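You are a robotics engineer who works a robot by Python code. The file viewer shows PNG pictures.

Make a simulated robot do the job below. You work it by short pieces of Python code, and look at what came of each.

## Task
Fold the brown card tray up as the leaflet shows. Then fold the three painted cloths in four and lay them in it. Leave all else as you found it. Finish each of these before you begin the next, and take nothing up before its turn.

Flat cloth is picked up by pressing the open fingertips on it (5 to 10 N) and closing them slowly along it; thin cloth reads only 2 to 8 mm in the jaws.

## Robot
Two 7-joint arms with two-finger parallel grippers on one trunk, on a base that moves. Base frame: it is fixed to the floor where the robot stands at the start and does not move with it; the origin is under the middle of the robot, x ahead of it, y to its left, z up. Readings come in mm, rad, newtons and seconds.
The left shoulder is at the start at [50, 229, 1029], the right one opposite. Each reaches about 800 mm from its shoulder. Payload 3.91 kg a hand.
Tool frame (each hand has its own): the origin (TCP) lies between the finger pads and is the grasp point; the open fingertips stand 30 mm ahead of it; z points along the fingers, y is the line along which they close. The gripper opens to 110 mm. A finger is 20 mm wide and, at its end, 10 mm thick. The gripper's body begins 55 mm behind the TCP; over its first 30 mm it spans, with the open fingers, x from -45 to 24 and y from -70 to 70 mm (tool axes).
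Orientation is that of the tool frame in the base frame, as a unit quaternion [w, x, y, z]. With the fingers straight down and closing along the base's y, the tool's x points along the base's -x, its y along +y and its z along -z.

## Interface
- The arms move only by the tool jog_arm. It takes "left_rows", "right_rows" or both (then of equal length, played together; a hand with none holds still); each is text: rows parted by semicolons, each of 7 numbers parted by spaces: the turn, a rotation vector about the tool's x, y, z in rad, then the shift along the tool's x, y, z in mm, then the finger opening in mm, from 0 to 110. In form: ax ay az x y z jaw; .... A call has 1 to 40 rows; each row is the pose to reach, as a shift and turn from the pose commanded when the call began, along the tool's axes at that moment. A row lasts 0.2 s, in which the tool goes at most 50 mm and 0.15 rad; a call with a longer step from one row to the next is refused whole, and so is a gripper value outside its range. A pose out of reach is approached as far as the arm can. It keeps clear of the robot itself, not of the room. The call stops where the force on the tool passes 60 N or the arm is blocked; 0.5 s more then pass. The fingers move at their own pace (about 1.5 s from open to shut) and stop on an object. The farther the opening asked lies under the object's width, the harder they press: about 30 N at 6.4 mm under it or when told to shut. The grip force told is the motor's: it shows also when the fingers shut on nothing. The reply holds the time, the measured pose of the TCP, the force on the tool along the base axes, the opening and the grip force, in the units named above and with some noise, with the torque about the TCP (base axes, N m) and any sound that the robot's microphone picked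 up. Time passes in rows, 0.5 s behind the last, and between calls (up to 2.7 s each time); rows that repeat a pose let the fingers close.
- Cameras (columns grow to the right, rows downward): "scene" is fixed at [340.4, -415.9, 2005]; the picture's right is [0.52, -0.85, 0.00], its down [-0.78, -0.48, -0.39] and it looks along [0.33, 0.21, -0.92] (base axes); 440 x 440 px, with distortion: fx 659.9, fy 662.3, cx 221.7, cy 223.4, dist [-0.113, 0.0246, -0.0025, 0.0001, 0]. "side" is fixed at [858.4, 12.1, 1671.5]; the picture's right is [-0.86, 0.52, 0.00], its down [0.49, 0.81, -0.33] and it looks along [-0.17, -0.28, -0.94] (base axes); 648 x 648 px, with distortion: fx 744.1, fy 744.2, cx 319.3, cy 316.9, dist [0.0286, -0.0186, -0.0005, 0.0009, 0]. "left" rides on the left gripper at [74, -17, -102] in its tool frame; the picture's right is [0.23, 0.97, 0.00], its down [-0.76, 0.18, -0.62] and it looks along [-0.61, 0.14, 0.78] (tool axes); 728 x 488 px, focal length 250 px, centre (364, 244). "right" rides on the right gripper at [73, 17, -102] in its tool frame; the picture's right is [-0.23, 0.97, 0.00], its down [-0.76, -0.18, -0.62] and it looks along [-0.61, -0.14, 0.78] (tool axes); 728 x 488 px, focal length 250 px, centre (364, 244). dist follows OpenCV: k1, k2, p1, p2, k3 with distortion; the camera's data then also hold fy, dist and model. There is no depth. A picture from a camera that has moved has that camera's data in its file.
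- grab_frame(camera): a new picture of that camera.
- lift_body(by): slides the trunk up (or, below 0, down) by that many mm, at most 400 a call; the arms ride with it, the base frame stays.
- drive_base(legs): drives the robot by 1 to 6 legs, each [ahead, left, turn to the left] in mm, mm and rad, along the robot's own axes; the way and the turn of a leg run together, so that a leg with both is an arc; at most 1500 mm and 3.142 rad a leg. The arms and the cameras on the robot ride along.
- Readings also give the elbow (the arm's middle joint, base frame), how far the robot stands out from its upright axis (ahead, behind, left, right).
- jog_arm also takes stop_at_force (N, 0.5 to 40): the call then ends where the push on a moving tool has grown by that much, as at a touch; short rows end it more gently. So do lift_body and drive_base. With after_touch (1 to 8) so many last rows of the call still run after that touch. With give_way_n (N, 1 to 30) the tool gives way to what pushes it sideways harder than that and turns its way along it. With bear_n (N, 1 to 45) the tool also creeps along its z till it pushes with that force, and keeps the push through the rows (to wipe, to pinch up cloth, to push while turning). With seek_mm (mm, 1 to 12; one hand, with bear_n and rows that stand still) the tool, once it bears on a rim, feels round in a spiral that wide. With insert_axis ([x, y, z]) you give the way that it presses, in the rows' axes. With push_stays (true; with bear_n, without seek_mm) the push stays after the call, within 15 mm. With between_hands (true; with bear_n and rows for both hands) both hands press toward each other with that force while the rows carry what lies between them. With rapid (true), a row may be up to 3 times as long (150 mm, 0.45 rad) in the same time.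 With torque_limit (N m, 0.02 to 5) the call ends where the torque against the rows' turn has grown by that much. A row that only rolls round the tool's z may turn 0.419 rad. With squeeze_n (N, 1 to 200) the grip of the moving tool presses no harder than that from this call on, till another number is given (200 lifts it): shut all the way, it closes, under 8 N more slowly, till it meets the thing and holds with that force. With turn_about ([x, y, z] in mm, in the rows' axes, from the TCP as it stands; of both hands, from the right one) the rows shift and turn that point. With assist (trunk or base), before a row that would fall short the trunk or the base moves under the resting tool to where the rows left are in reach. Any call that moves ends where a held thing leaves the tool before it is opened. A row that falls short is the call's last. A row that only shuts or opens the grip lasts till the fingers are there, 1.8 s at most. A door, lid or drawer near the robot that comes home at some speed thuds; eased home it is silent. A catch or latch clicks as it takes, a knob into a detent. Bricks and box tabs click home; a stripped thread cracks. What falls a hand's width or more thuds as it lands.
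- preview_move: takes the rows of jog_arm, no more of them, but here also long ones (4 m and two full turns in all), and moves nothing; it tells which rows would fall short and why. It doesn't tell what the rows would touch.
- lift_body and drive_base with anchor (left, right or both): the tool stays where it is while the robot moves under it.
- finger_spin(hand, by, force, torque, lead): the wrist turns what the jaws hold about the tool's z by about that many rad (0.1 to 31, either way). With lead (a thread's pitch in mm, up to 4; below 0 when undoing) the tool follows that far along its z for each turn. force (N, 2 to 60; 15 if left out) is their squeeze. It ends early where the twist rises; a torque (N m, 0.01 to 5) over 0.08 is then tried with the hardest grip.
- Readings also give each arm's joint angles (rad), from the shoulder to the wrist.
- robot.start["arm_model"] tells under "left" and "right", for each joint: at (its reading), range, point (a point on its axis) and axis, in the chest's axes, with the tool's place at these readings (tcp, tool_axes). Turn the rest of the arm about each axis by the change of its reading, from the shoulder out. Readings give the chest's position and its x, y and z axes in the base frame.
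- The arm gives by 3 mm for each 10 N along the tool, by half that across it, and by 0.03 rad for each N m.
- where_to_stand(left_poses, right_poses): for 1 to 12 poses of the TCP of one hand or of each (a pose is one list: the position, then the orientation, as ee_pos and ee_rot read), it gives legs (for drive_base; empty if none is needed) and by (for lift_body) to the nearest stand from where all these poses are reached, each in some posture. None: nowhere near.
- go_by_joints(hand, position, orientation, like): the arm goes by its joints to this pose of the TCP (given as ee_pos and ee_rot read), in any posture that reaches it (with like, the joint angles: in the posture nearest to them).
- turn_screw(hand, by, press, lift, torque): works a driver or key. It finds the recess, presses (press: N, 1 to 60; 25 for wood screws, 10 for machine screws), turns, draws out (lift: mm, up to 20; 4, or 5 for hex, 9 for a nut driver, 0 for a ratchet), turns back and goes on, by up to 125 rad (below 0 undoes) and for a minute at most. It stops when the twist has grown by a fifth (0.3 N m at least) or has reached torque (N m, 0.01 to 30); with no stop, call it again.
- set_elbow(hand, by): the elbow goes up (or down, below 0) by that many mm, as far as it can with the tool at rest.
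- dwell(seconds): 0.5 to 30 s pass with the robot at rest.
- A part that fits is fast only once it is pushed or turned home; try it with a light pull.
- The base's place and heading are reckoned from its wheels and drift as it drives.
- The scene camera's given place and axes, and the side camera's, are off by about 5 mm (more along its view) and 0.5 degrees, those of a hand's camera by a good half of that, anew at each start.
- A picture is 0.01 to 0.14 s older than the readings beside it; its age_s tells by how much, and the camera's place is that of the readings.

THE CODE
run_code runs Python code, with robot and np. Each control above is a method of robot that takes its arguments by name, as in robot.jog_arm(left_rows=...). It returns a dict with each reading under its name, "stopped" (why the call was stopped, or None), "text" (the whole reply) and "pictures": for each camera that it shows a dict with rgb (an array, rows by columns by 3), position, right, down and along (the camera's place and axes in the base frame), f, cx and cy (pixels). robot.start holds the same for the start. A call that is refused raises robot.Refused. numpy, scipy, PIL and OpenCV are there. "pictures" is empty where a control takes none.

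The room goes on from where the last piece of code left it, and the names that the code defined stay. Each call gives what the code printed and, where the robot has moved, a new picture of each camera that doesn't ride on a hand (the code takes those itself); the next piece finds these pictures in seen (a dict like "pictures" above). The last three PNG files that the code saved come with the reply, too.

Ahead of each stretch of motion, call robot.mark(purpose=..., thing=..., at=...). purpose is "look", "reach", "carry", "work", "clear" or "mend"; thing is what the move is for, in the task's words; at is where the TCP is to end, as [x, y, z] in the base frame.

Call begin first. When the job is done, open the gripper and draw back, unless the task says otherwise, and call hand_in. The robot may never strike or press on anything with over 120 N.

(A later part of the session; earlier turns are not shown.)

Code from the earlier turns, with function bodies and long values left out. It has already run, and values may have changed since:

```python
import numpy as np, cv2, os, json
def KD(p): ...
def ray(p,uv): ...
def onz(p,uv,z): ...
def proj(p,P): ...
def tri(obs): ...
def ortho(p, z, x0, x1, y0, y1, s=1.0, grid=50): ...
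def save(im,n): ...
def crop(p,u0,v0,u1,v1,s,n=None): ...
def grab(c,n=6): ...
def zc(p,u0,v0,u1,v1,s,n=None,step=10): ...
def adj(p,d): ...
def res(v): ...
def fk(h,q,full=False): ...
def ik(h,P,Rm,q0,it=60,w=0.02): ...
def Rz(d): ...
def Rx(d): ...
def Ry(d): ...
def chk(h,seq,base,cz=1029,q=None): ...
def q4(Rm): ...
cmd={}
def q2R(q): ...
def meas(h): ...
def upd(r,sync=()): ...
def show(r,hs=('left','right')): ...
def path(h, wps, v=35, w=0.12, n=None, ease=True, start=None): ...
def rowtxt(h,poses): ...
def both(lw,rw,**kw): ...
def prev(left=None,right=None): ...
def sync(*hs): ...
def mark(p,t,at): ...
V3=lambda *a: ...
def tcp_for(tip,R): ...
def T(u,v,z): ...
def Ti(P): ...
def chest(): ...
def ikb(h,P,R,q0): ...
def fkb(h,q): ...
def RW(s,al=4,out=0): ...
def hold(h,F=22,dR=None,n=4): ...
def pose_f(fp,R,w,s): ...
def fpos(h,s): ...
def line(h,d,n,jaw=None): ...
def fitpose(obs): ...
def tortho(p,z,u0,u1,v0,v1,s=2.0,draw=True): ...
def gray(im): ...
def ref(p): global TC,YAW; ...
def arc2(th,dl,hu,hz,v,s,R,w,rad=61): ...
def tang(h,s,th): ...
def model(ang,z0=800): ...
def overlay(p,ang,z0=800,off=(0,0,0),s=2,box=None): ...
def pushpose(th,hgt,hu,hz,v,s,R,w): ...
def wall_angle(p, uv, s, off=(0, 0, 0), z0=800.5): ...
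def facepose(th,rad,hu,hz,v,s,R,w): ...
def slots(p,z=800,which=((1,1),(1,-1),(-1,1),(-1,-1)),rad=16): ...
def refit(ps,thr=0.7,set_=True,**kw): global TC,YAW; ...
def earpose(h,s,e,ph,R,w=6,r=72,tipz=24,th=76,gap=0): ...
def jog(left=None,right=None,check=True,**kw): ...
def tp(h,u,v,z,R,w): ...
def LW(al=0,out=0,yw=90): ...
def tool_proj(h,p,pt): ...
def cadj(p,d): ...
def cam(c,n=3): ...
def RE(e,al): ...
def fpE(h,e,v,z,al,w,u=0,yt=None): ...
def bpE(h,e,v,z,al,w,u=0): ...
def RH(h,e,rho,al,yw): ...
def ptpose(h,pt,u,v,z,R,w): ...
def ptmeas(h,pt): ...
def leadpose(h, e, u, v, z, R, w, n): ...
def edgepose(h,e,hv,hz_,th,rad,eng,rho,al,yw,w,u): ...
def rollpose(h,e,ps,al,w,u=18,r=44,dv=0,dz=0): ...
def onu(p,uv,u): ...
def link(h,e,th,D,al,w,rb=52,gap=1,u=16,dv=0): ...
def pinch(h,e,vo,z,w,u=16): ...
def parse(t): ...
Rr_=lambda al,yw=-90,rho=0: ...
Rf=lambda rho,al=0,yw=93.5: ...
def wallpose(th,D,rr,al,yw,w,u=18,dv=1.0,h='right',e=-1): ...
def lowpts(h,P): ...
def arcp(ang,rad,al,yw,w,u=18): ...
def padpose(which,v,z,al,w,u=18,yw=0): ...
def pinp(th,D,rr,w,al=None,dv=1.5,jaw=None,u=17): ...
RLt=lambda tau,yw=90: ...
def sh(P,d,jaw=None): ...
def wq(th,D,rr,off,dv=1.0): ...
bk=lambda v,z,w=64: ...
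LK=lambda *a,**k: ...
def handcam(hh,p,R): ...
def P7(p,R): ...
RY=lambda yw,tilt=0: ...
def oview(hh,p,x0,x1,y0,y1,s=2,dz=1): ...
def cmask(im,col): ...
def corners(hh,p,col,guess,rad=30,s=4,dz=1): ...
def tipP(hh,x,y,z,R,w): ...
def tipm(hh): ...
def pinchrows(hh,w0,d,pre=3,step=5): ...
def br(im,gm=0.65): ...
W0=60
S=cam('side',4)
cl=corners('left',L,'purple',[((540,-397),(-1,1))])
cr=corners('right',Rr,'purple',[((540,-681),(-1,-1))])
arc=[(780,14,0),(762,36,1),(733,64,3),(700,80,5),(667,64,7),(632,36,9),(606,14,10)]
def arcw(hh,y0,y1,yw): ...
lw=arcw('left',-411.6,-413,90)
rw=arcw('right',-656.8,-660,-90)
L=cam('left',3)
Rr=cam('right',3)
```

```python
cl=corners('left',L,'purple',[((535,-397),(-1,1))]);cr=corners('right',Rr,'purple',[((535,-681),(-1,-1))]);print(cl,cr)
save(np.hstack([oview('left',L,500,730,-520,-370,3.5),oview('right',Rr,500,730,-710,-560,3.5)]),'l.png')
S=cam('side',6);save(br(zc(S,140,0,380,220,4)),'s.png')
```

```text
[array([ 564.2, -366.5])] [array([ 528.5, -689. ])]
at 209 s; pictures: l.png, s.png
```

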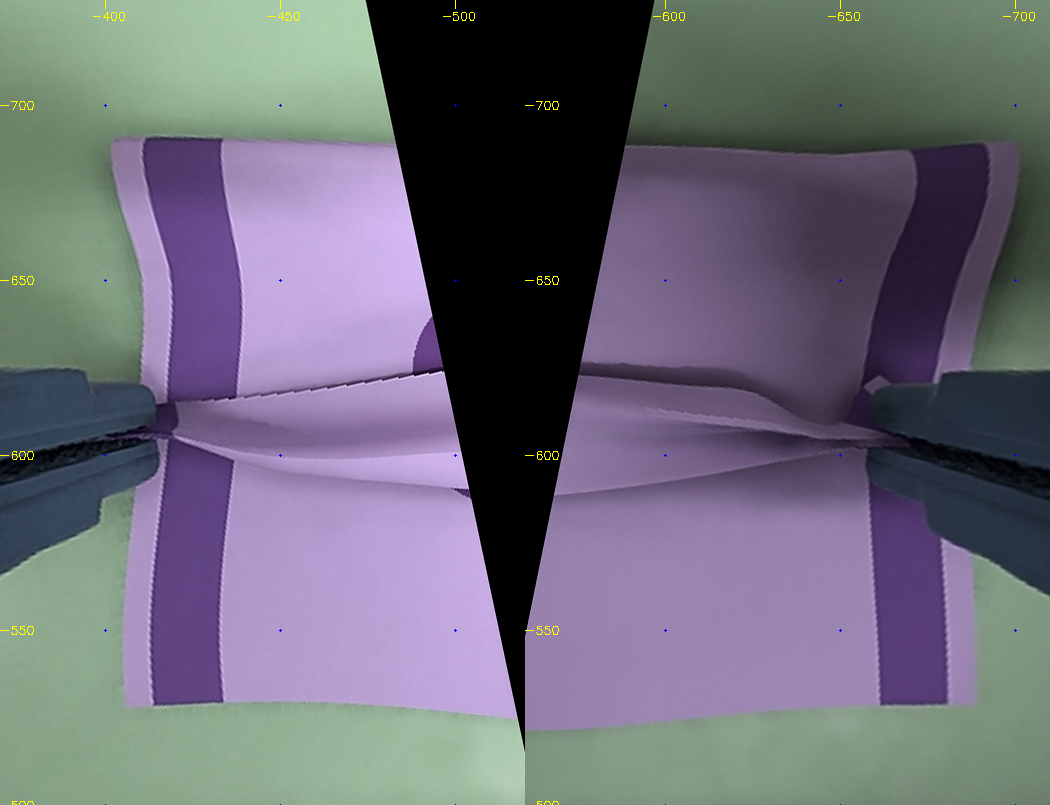

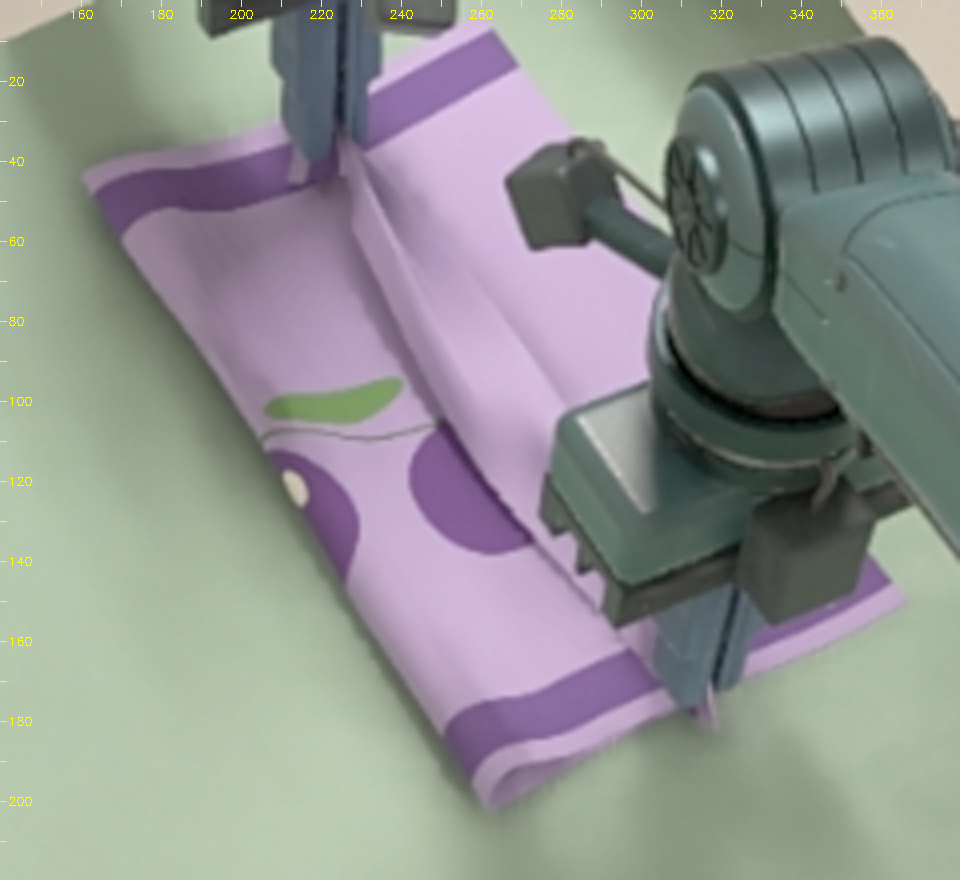

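```python
def rel(hh,y,yw): return [tipP(hh,594,y,11,RY(yw,10),0),tipP(hh,592,y,12,RY(yw,9),14),tipP(hh,586,y,15,RY(yw,8),30),tipP(hh,580,y,19,RY(yw,7),44)]
lw=rel('left',-414,90);rw=rel('right',-664,-90)
mark('clear','purple cloth: let the folded edge go',lw[-1][0])
r=jog(left=path('left',lw[:1],n=2)+lw[1:],right=path('right',rw[:1],n=2)+rw[1:]);print(tipm('left'),tipm('right'))
L=cam('left',3);Rr=cam('right',3);save(np.vstack([L['rgb'],Rr['rgb']]),'l.png')
S=cam('side',6);save(br(zc(S,140,0,380,220,4)),'s.png')
```

```text
t=209.9 stop=None ["left joints allow a turn about the tool's z of: [3.142, -2.793]", "right joints allow a turn about the tool's z of: [3.142, -2.618]", 'stops so far: 1, the hardest at 68 N']
  left p=[576.4, -414.3, 846.8] F=[-0.2, 0.0, -0.3] T=[0.0, -0.01, -0.01] w=43.6 g=0.1 q=[1.9, 0.36, -1.85, 2.15, -1.52, 1.29, 0.19]
  right p=[575.6, -664.5, 850.6] F=[0.2, -0.1, 0.3] T=[0.0, 0.02, -0.01] w=44.4 g=0.0 q=[1.67, 1.12, -1.65, 2.41, -1.65, 1.51, -0.28]
[ 580.  -414.3   18.5] [ 579.5 -664.5   18.9]
at 210 s; pictures: scene, side, l.png, s.png
```

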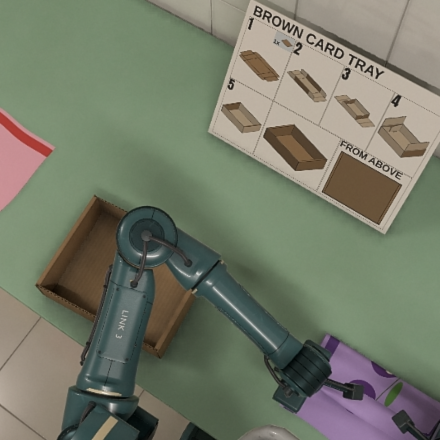

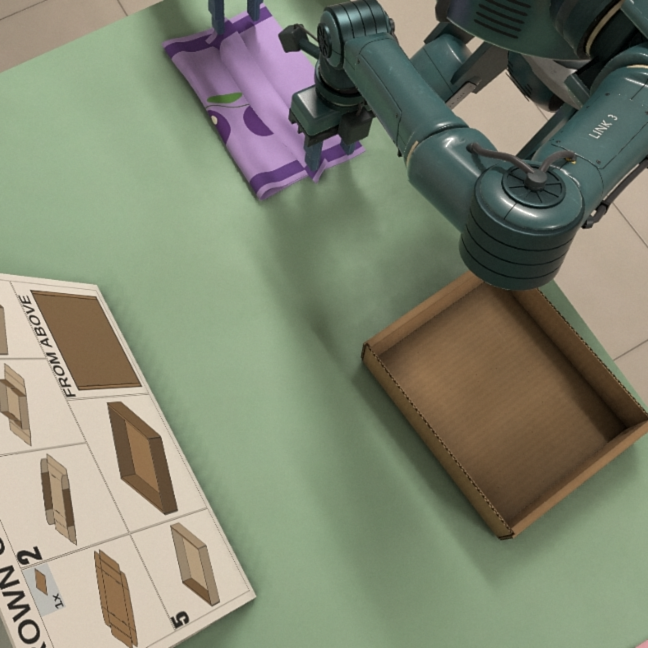

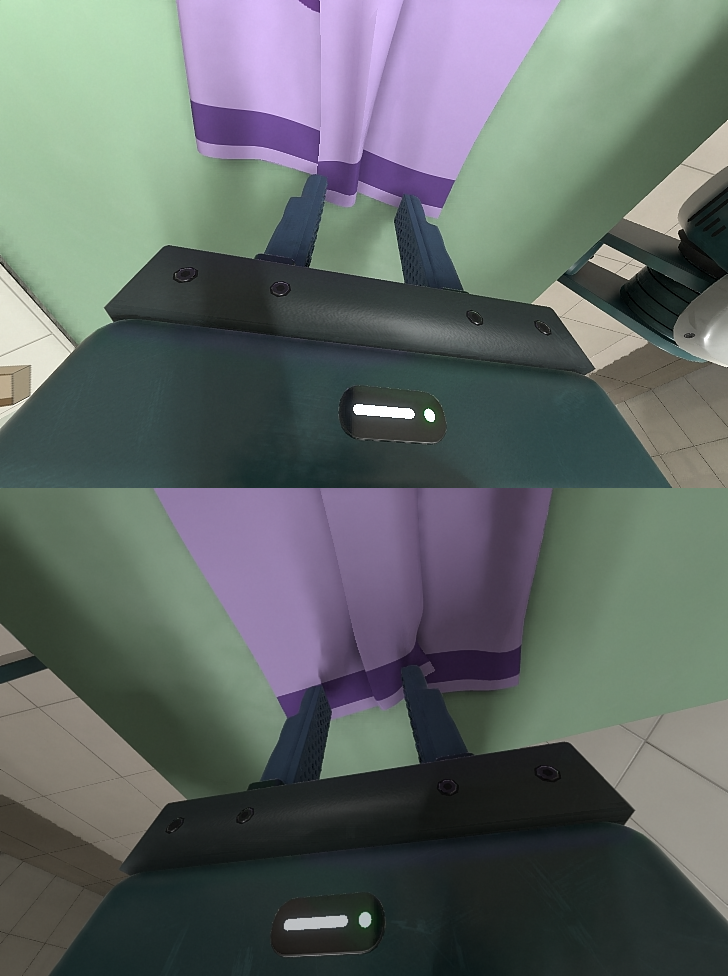

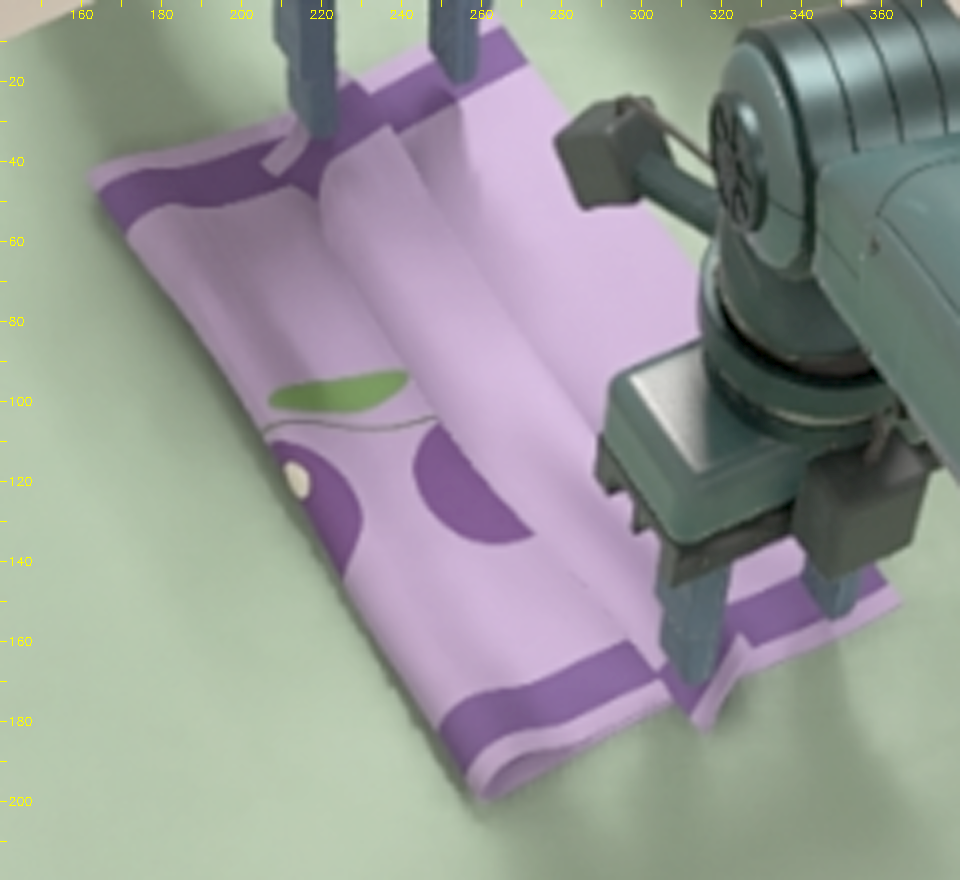

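```python
def rel2(hh,y,yw): return [tipP(hh,560,y,16,RY(yw,0),32),tipP(hh,535,y,17,RY(yw,-8),20),tipP(hh,522,y,34,RY(yw,-12),20),tipP(hh,535,y,75,RY(yw,-12),30)]
lw=rel2('left',-414,90);rw=rel2('right',-664,-90)
mark('clear','purple cloth: smooth the hem out and draw back',lw[-1][0])
r=jog(**both(lw,rw,v=18));print(tipm('left'),tipm('right'))
L=cam('left',3);Rr=cam('right',3);save(np.vstack([L['rgb'],Rr['rgb']]),'l.png')
S=cam('side',6);save(br(zc(S,140,0,380,220,4)),'s.png')
```

```text
t=211.8 stop=None ["left joints allow a turn about the tool's z of: [3.142, -4.014]", "right joints allow a turn about the tool's z of: [3.316, -2.618]", 'stops so far: 1, the hardest at 68 N']
  left p=[541.3, -414.2, 902.1] F=[-0.5, -0.1, 0.0] T=[0.02, -0.05, -0.01] w=28.3 g=0.0 q=[1.9, 0.4, -1.7, 2.05, -1.09, 1.43, 0.01]
  right p=[540.5, -663.9, 906.2] F=[0.3, -0.1, 0.0] T=[-0.01, 0.03, -0.01] w=28.4 g=0.1 q=[1.78, 1.07, -1.57, 2.28, -1.18, 1.71, -0.33]
[ 535.2 -414.2   74.2] [ 534.4 -663.7   74.8]
at 212 s; pictures: scene, side, l.png, s.png
```

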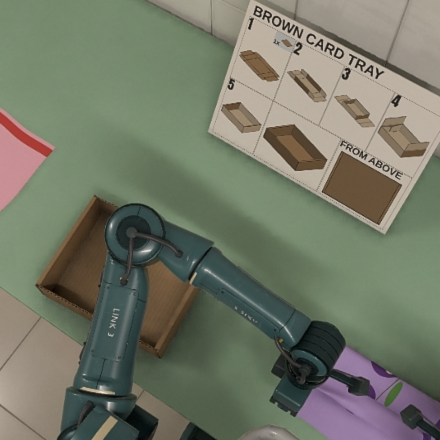

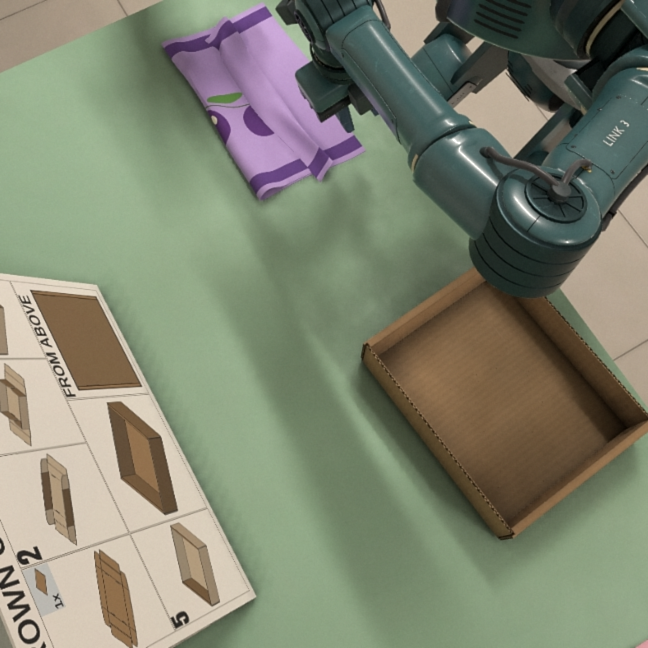

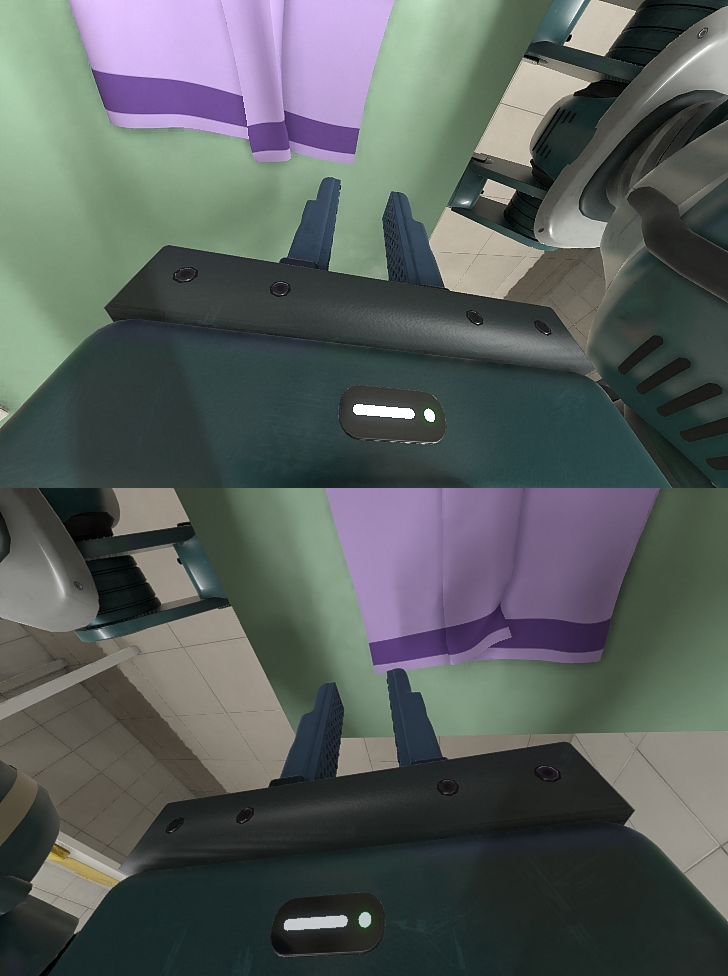

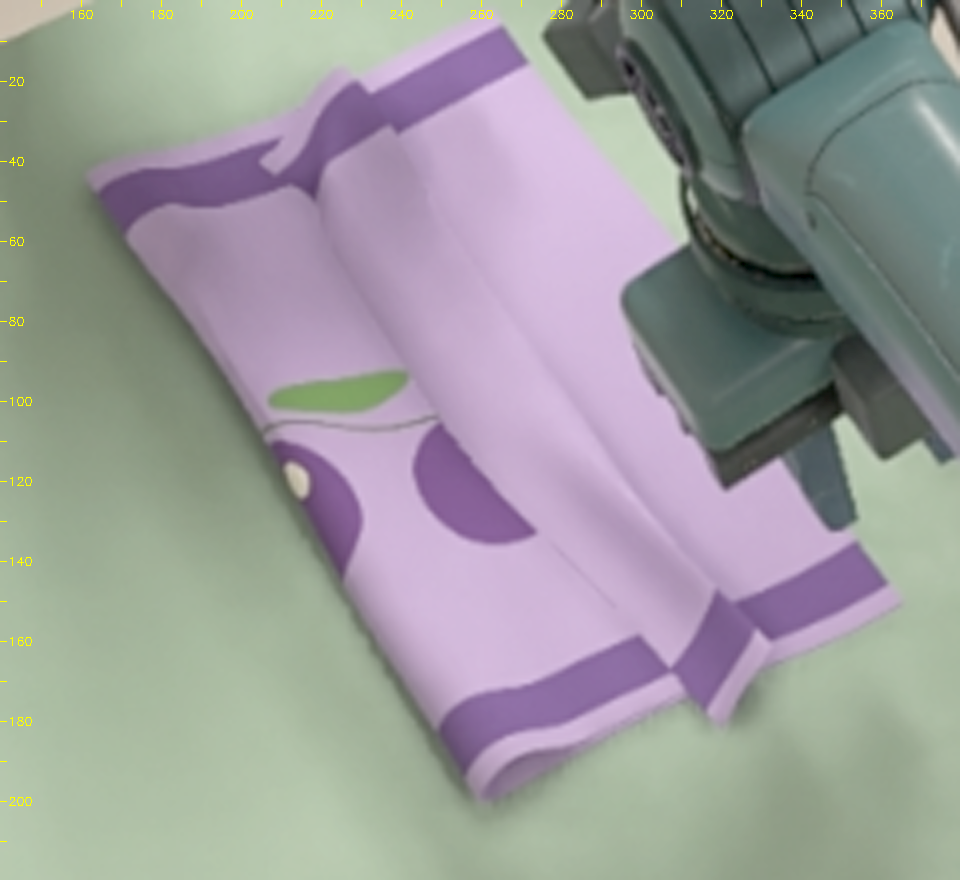

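```python
L=cam('left',6);Rr=cam('right',6);S=cam('side',8)
save(np.vstack([zc(L,80,0,400,180,3),zc(Rr,340,40,660,220,3)]),'l.png')
def shf(p,o):
    q=dict(p);q['position']=np.array(p['position'])-o;return q
Lq=shf(L,V3(-0.5,9,1));Rq=shf(Rr,V3(0,8.5,4.5))
for k,a,b in[('L tail corner',(319.5,181.5),(253,162)),('L cuff fold',(331.5,162),(291,153)),('L low corner',(365,150),(355,163)),('L main fold',(259,198),(112,126))]:
    X,e=tri([(S,a),(Lq,b)]);print(k,(X-[0,0,797.5]).round(1),e)
for k,a,b in[('R tail corner',(204.7,40),(512,146)),('R cuff fold',(224.5,16.5),(450,177)),('R low corner',(263,5.5),(375,186)),('R main fold',(161,43),(602,172))]:
    X,e=tri([(S,a),(Rq,b)]);print(k,(X-[0,0,797.5]).round(1),e)
save(ortho(S,800,490,730,-730,-370,2.8),'s.png')
```

```text
L tail corner [ 605.1 -404.9    1.5] [0.9, 0.9]
L cuff fold [ 577.8 -418.5    7.2] [0.6, 0.6]
L low corner [ 526.3 -414.8   -1.5] [0.0, 0.0]
L main fold [ 685.4 -420.6    8.9] [1.1, 1.1]
R tail corner [ 626.6 -678.7    4.3] [0.5, 0.5]
R cuff fold [ 585.4 -692.9   12.1] [0.7, 0.7]
R low corner [ 517.1 -708.6  -21.2] [0.1, 0.1]
R main fold [ 682.6 -703.7    8. ] [0.1, 0.1]
at 212 s; pictures: l.png, s.png
```

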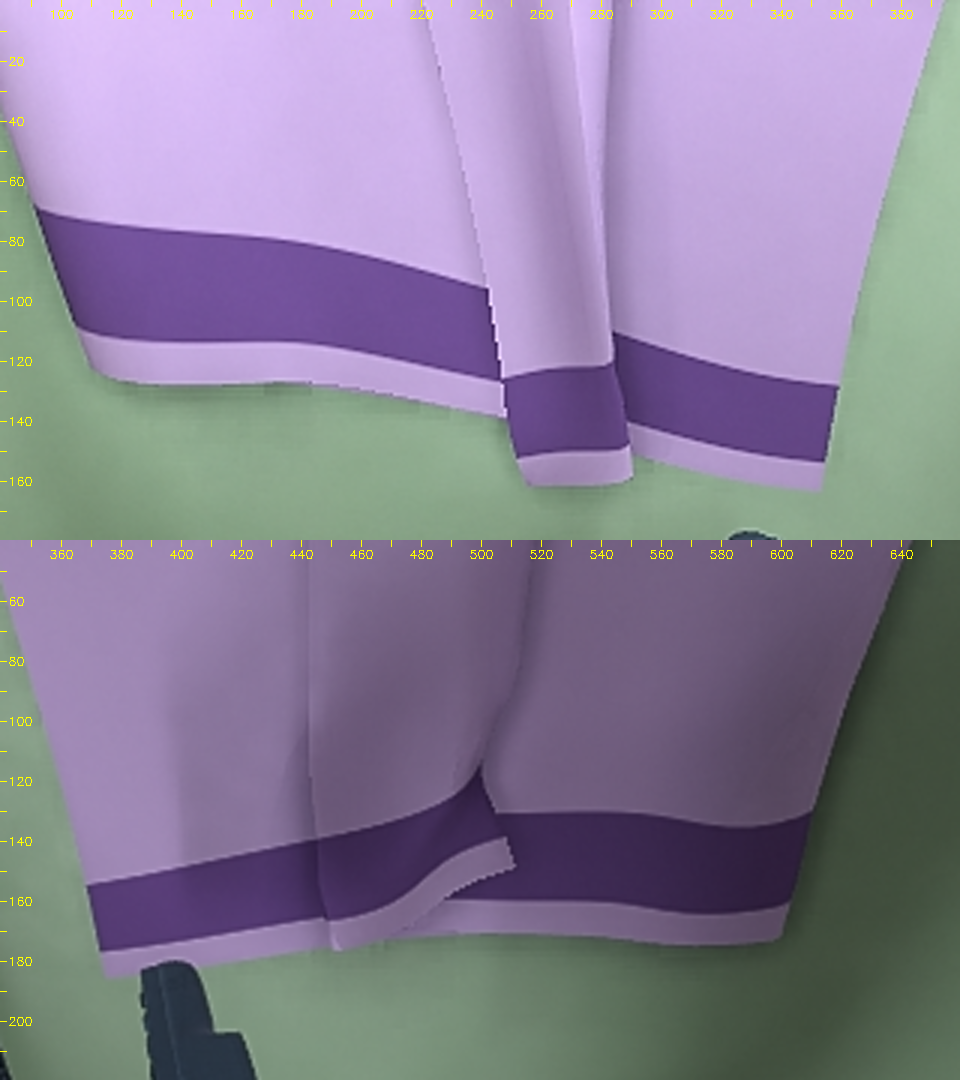

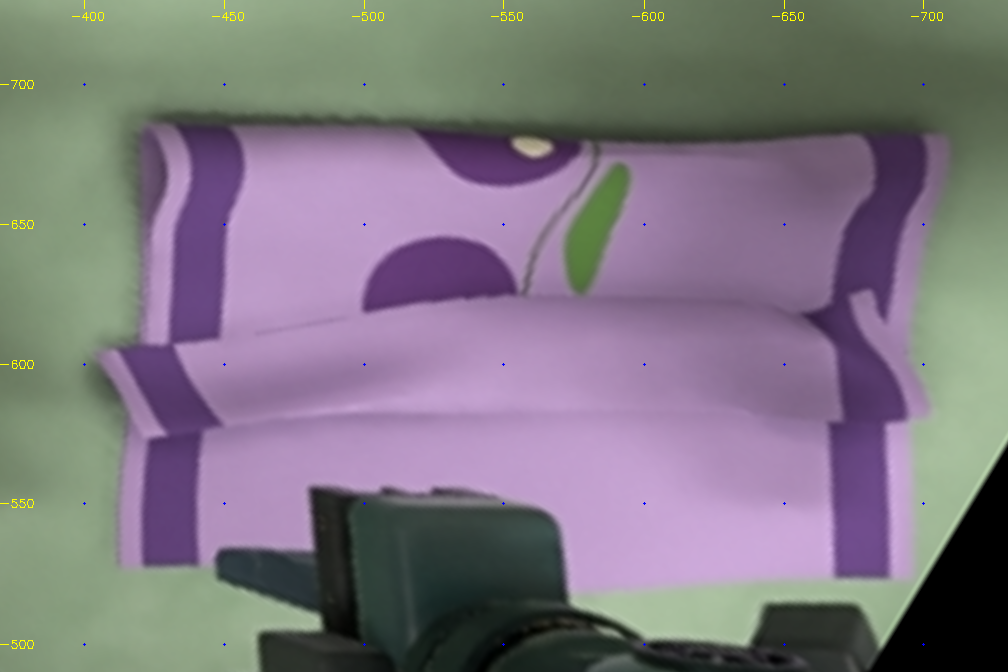

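```python
lw=[tipP('left',590,-425,60,RY(35,-3),56),tipP('left',612,-468,24,RY(0,0),72),tipP('left',612,-470,7,RY(0,0),72)]
rw=[tipP('right',590,-660,60,RY(-145,-3),56),tipP('right',616,-634,25,RY(-180,0),72),tipP('right',616,-632,8,RY(-180,0),72)]
b=both(lw,rw,v=22,w=0.14)
lw2=[tipP('left',570,-470,6.5,RY(0,-2),72),tipP('left',528,-470,7,RY(0,-5),72),tipP('left',522,-470,40,RY(0,-8),72)]
rw2=[tipP('right',572,-632,7.5,RY(-180,-2),72),tipP('right',528,-632,8,RY(-180,-5),72),tipP('right',522,-632,41,RY(-180,-8),72)]
b['left']+=path('left',lw2,n=9,start=b['left'][-1]);b['right']+=path('right',rw2,n=9,start=b['right'][-1])
mark('mend','purple cloth: roll the curled hem out',lw2[-1][0])
r=jog(**b);print(tipm('left'),tipm('right'))
L=cam('left',3);Rr=cam('right',3);save(np.vstack([L['rgb'],Rr['rgb']]),'l.png')
S=cam('side',6);save(br(zc(S,140,0,380,220,4)),'s.png')
```

```text
t=216.8 stop=None ["left joints allow a turn about the tool's z of: [1.571, -5.411]", "right joints allow a turn about the tool's z of: [1.571, -4.363]", 'stops so far: 1, the hardest at 68 N']
  left p=[526.1, -470.4, 867.8] F=[-0.4, -0.1, 0.0] T=[0.02, -0.04, 0.0] w=71.3 g=0.0 q=[1.71, 0.21, -1.61, 2.01, -1.32, 1.48, -1.36]
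  right p=[526.1, -632.2, 873.0] F=[0.2, -0.2, 0.1] T=[0.01, 0.02, -0.01] w=71.4 g=0.0 q=[1.8, 0.98, -1.69, 2.39, -1.3, 1.55, 1.39]
[ 522.1 -470.5   39.6] [ 522.  -632.3   41.3]
at 217 s; pictures: scene, side, l.png, s.png
```

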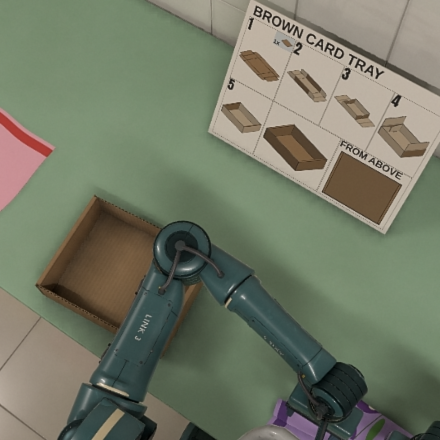

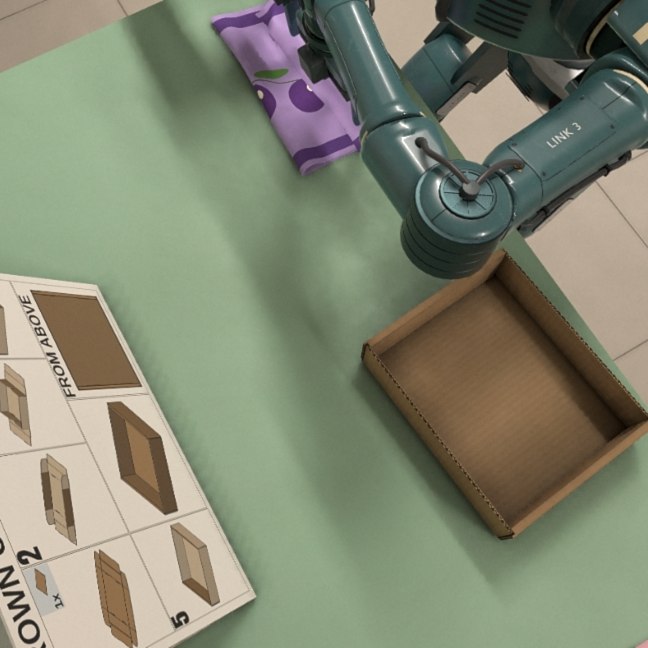

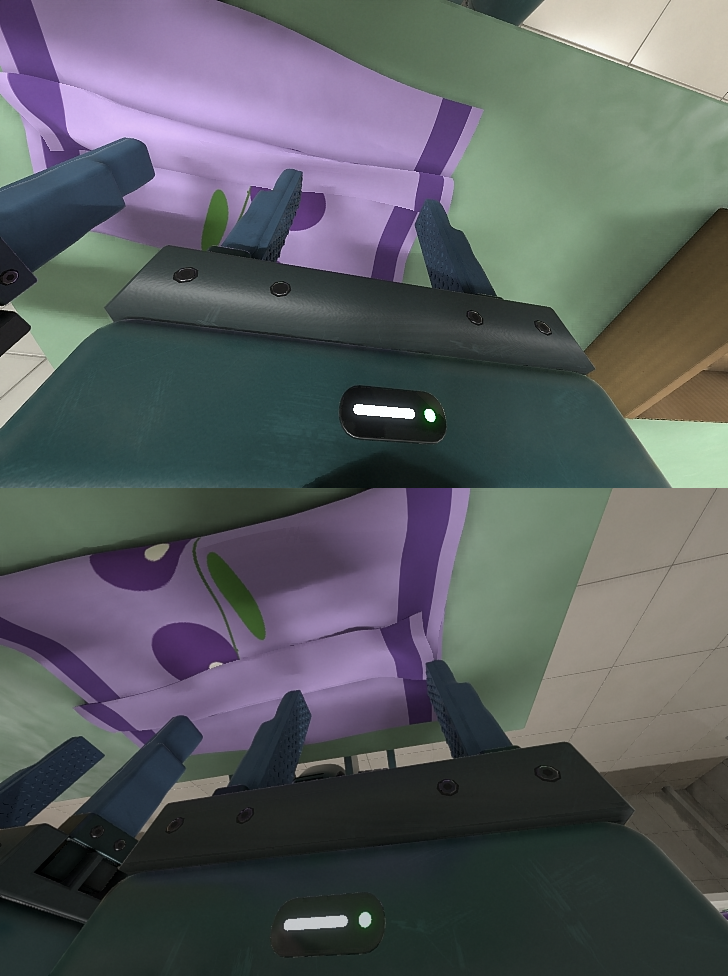

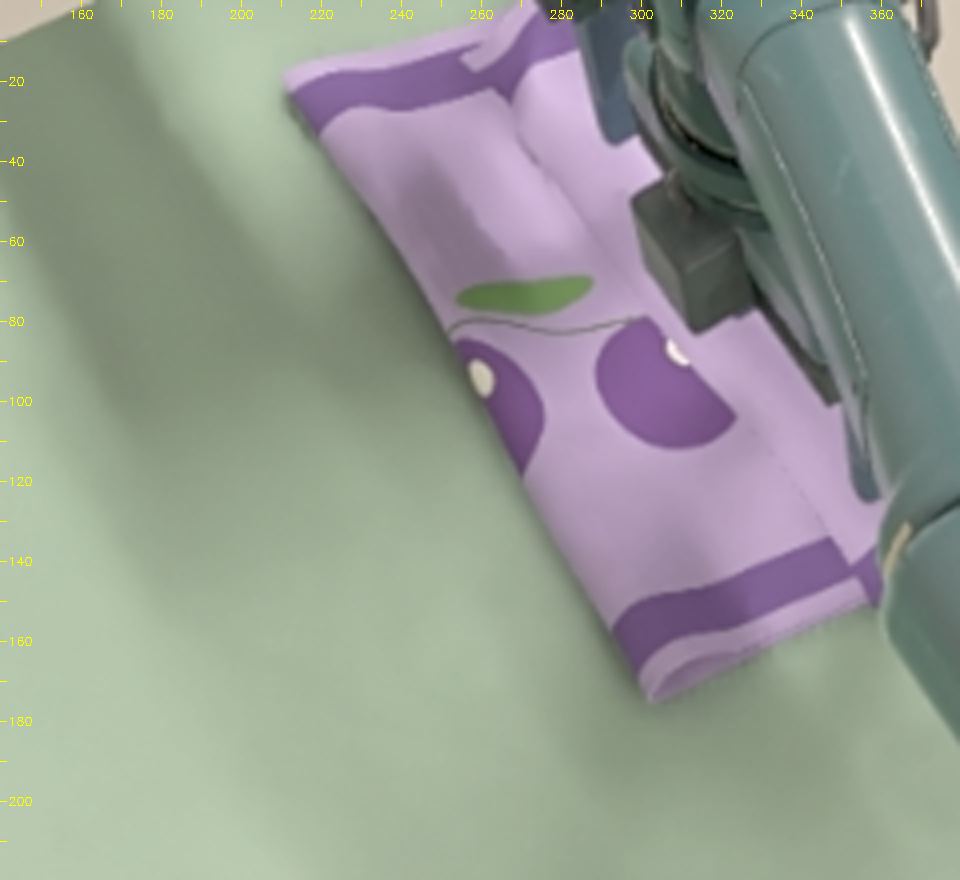

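```python
L=cam('left',4);Rr=cam('right',4);S=cam('side',6)
save(ortho(S,805,430,700,-730,-370,2.5),'s.png')
save(np.hstack([oview('left',L,430,680,-730,-370,1.8,dz=3),oview('right',Rr,430,680,-730,-370,1.8,dz=8)]),'l.png')
```

```text
at 217 s; pictures: s.png, l.png
```

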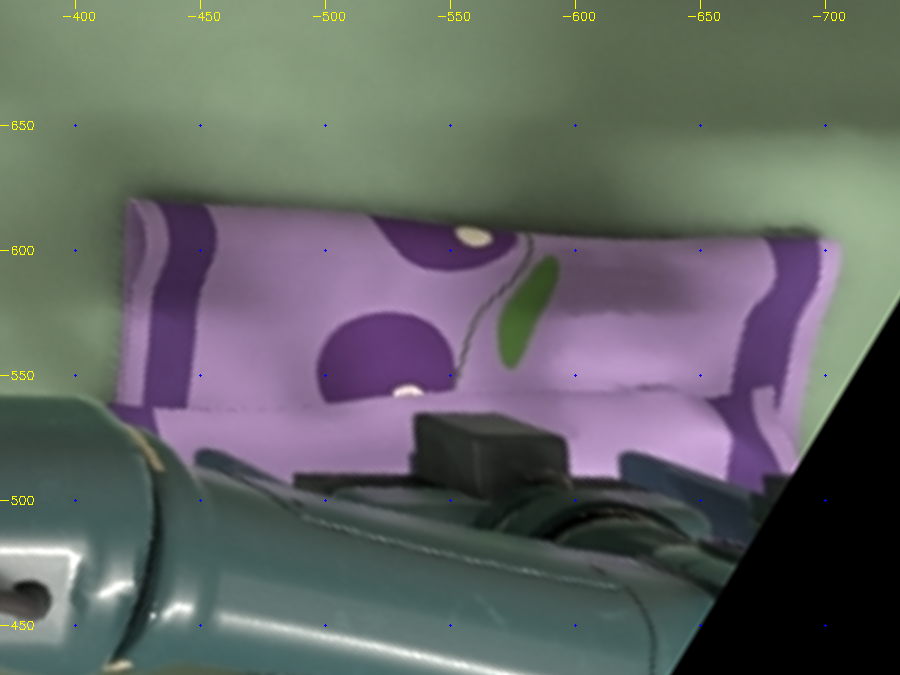

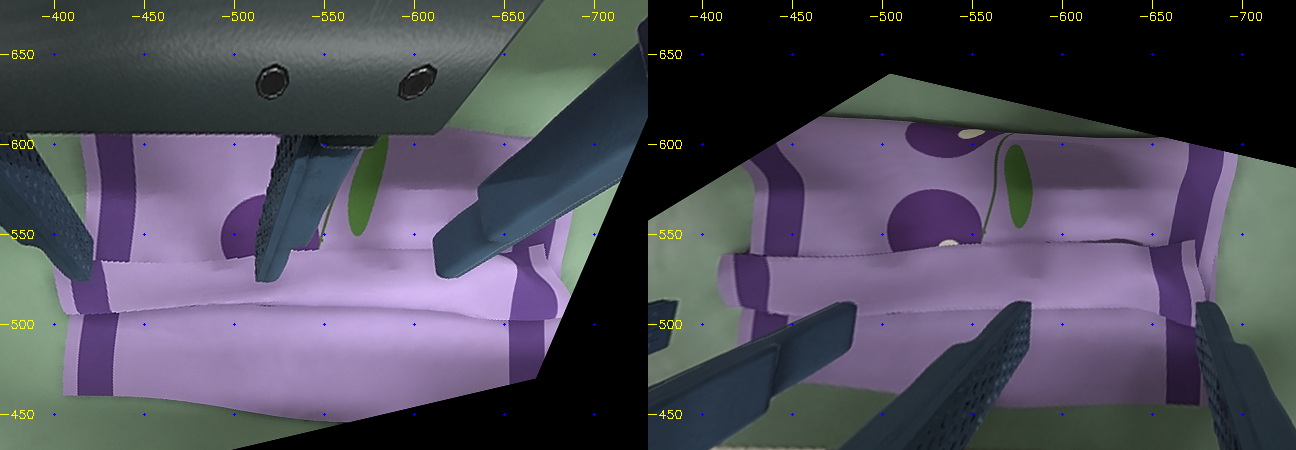

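```python
W0=40
lw=[tipP('left',570,-440,50,RY(50,-3),52),tipP('left',603,-434,30,RY(87),W0),tipP('left',604,-434,6,RY(87),W0)]
rw=[tipP('right',565,-664,50,RY(-135,-3),52),tipP('right',590,-672,31,RY(-92),W0),tipP('right',591,-672,7,RY(-92),W0)]
mark('mend','purple cloth: take it by the fold',lw[-1][0])
r=jog(**both(lw,rw,v=22,w=0.14))
L=cam('left',2);Rr=cam('right',2);im0=np.vstack([zc(L,240,70,480,250,2),zc(Rr,240,70,480,250,2)])
r=jog(left=pinchrows('left',W0,(-1,0,0),step=6),right=pinchrows('right',W0,(-1,0,0),step=6),bear_n=7,squeeze_n=25)
print(tipm('left'),tipm('right'))
L=cam('left',3);Rr=cam('right',3);save(np.hstack([im0,np.vstack([zc(L,240,70,480,250,2),zc(Rr,240,70,480,250,2)])]),'l.png')
S=cam('side',6);save(br(zc(S,180,0,420,220,4)),'s.png')
```

```text
t=220.1 stop=None ["left joints allow a turn about the tool's z of: [2.967, -3.665]", "right joints allow a turn about the tool's z of: [3.316, -2.618]", 'stops so far: 1, the hardest at 68 N']
  left p=[604.5, -434.5, 833.4] F=[-0.5, -0.6, -0.2] T=[0.07, -0.06, 0.0] w=39.8 g=0.0 q=[1.79, 0.31, -1.82, 1.94, -1.44, 1.33, -0.04]
  right p=[590.4, -672.8, 838.7] F=[0.0, -0.1, 0.3] T=[-0.02, -0.01, -0.01] w=41.9 g=0.1 q=[1.65, 1.09, -1.67, 2.26, -1.56, 1.52, -0.36]
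t=222.4 stop=None ["left joints allow a turn about the tool's z of: [2.967, -2.967]", "right joints allow a turn about the tool's z of: [3.316, -2.618]", 'stops so far: 1, the hardest at 68 N']
  left p=[586.1, -434.8, 830.8] F=[0.4, -0.8, 6.4] T=[0.0, 0.0, -0.01] w=3.1 g=29.9 q=[1.79, 0.31, -1.82, 2.0, -1.46, 1.32, 0.03]
  right p=[573.2, -671.6, 834.2] F=[1.1, 0.8, 6.8] T=[-0.02, 0.03, 0.01] w=11.4 g=21.0 q=[1.64, 1.12, -1.67, 2.33, -1.58, 1.52, -0.32]
[ 586.3 -434.9    2.3] [ 573.4 -671.5    2.2]
at 222 s; pictures: scene, side, l.png, s.png
```

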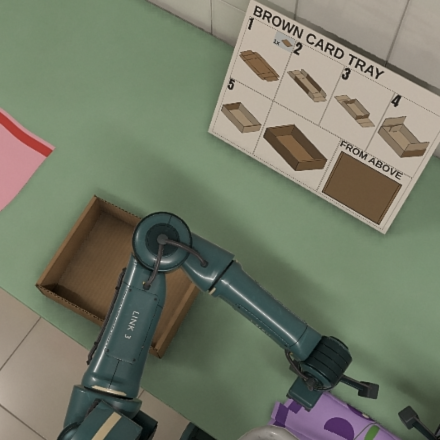

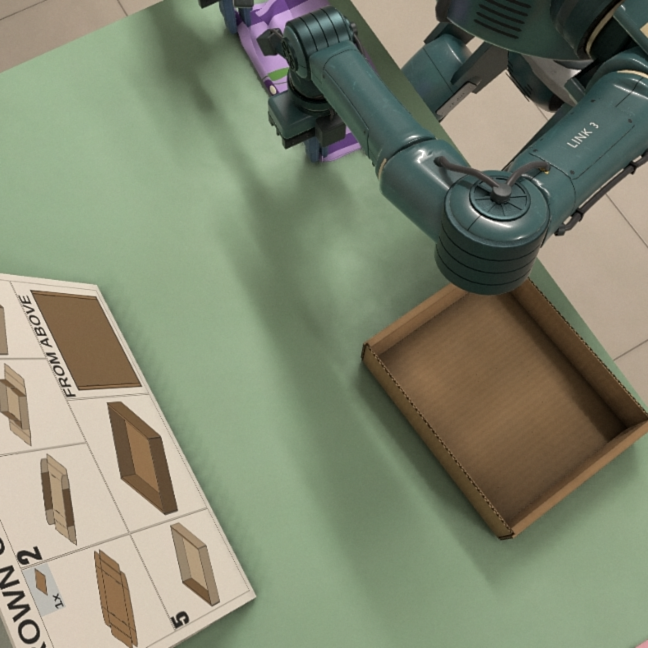

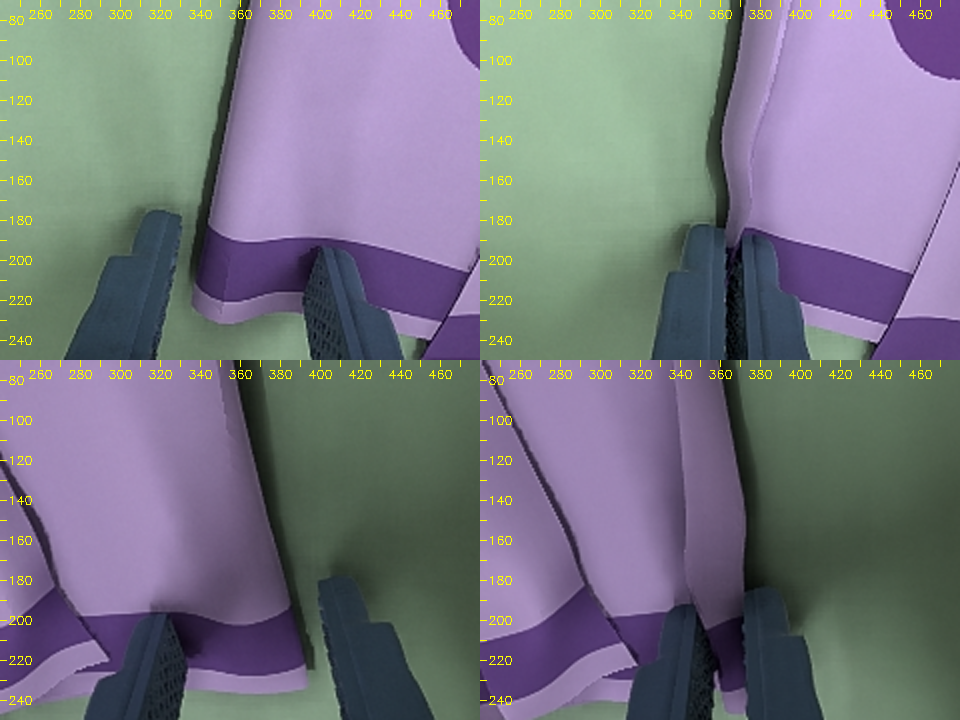

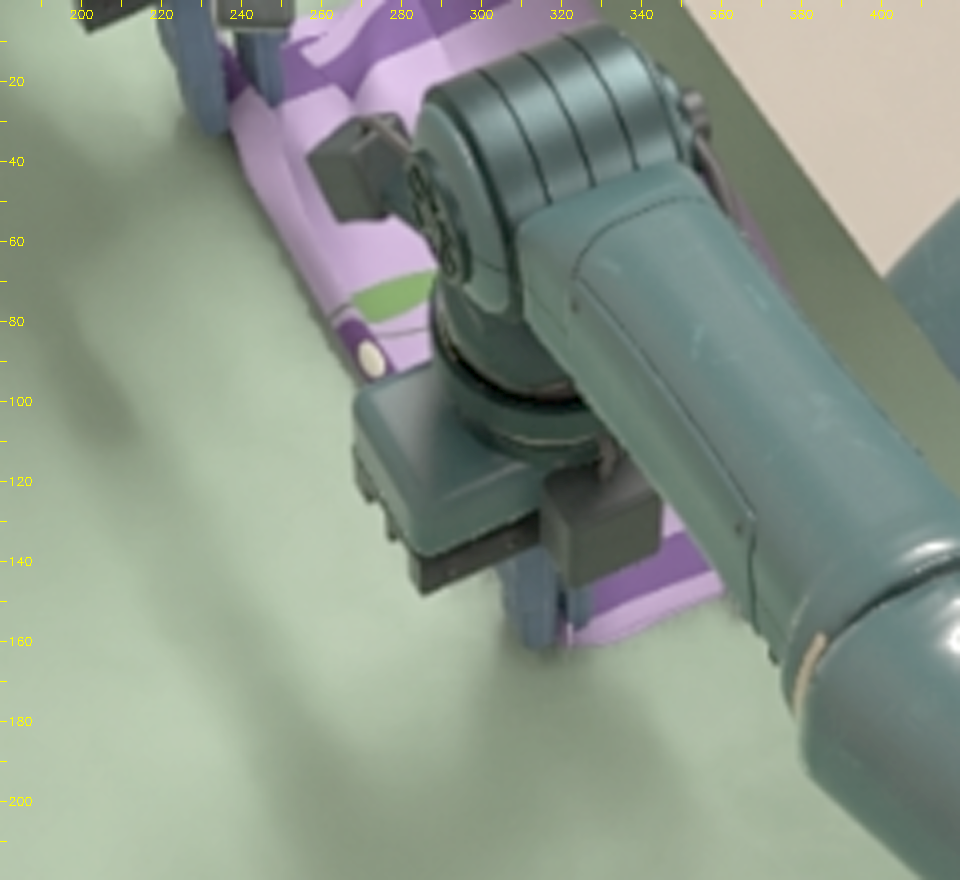

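```python
lw=[tipP('left',584,-435,40,RY(88),0),tipP('left',572,-435,110,RY(90),0),tipP('left',570,-434,160,RY(90),0)]
rw=[tipP('right',573,-671.5,40,RY(-91),0),tipP('right',570,-671.5,110,RY(-90),0),tipP('right',570,-671.5,160,RY(-90),0)]
mark('mend','purple cloth: let it hang so the hem drops',lw[-1][0])
r=jog(**both(lw,rw,v=26));sync('left','right');print(tipm('left'),tipm('right'))
L=cam('left',3);Rr=cam('right',3);save(np.vstack([L['rgb'],Rr['rgb']]),'l.png')
S=cam('side',6);save(br(zc(S,180,0,420,220,4)),'s.png')
```

```text
t=224.5 stop=None ["left joints allow a turn about the tool's z of: [3.142, -3.84]", "right joints allow a turn about the tool's z of: [3.491, -2.618]", 'stops so far: 1, the hardest at 68 N']
  left p=[570.2, -434.2, 985.8] F=[-0.5, -0.1, -0.2] T=[0.0, -0.05, -0.02] w=3.0 g=29.8 q=[2.04, 0.34, -1.56, 1.94, -1.1, 1.57, 0.03]
  right p=[569.3, -671.7, 989.3] F=[0.2, 0.1, 0.0] T=[-0.01, 0.01, -0.01] w=2.6 g=30.1 q=[1.94, 1.05, -1.43, 2.2, -1.14, 1.83, -0.35]
[ 570.1 -434.2  157.3] [ 569.2 -671.7  157.3]
at 226 s; pictures: scene, side, l.png, s.png
```

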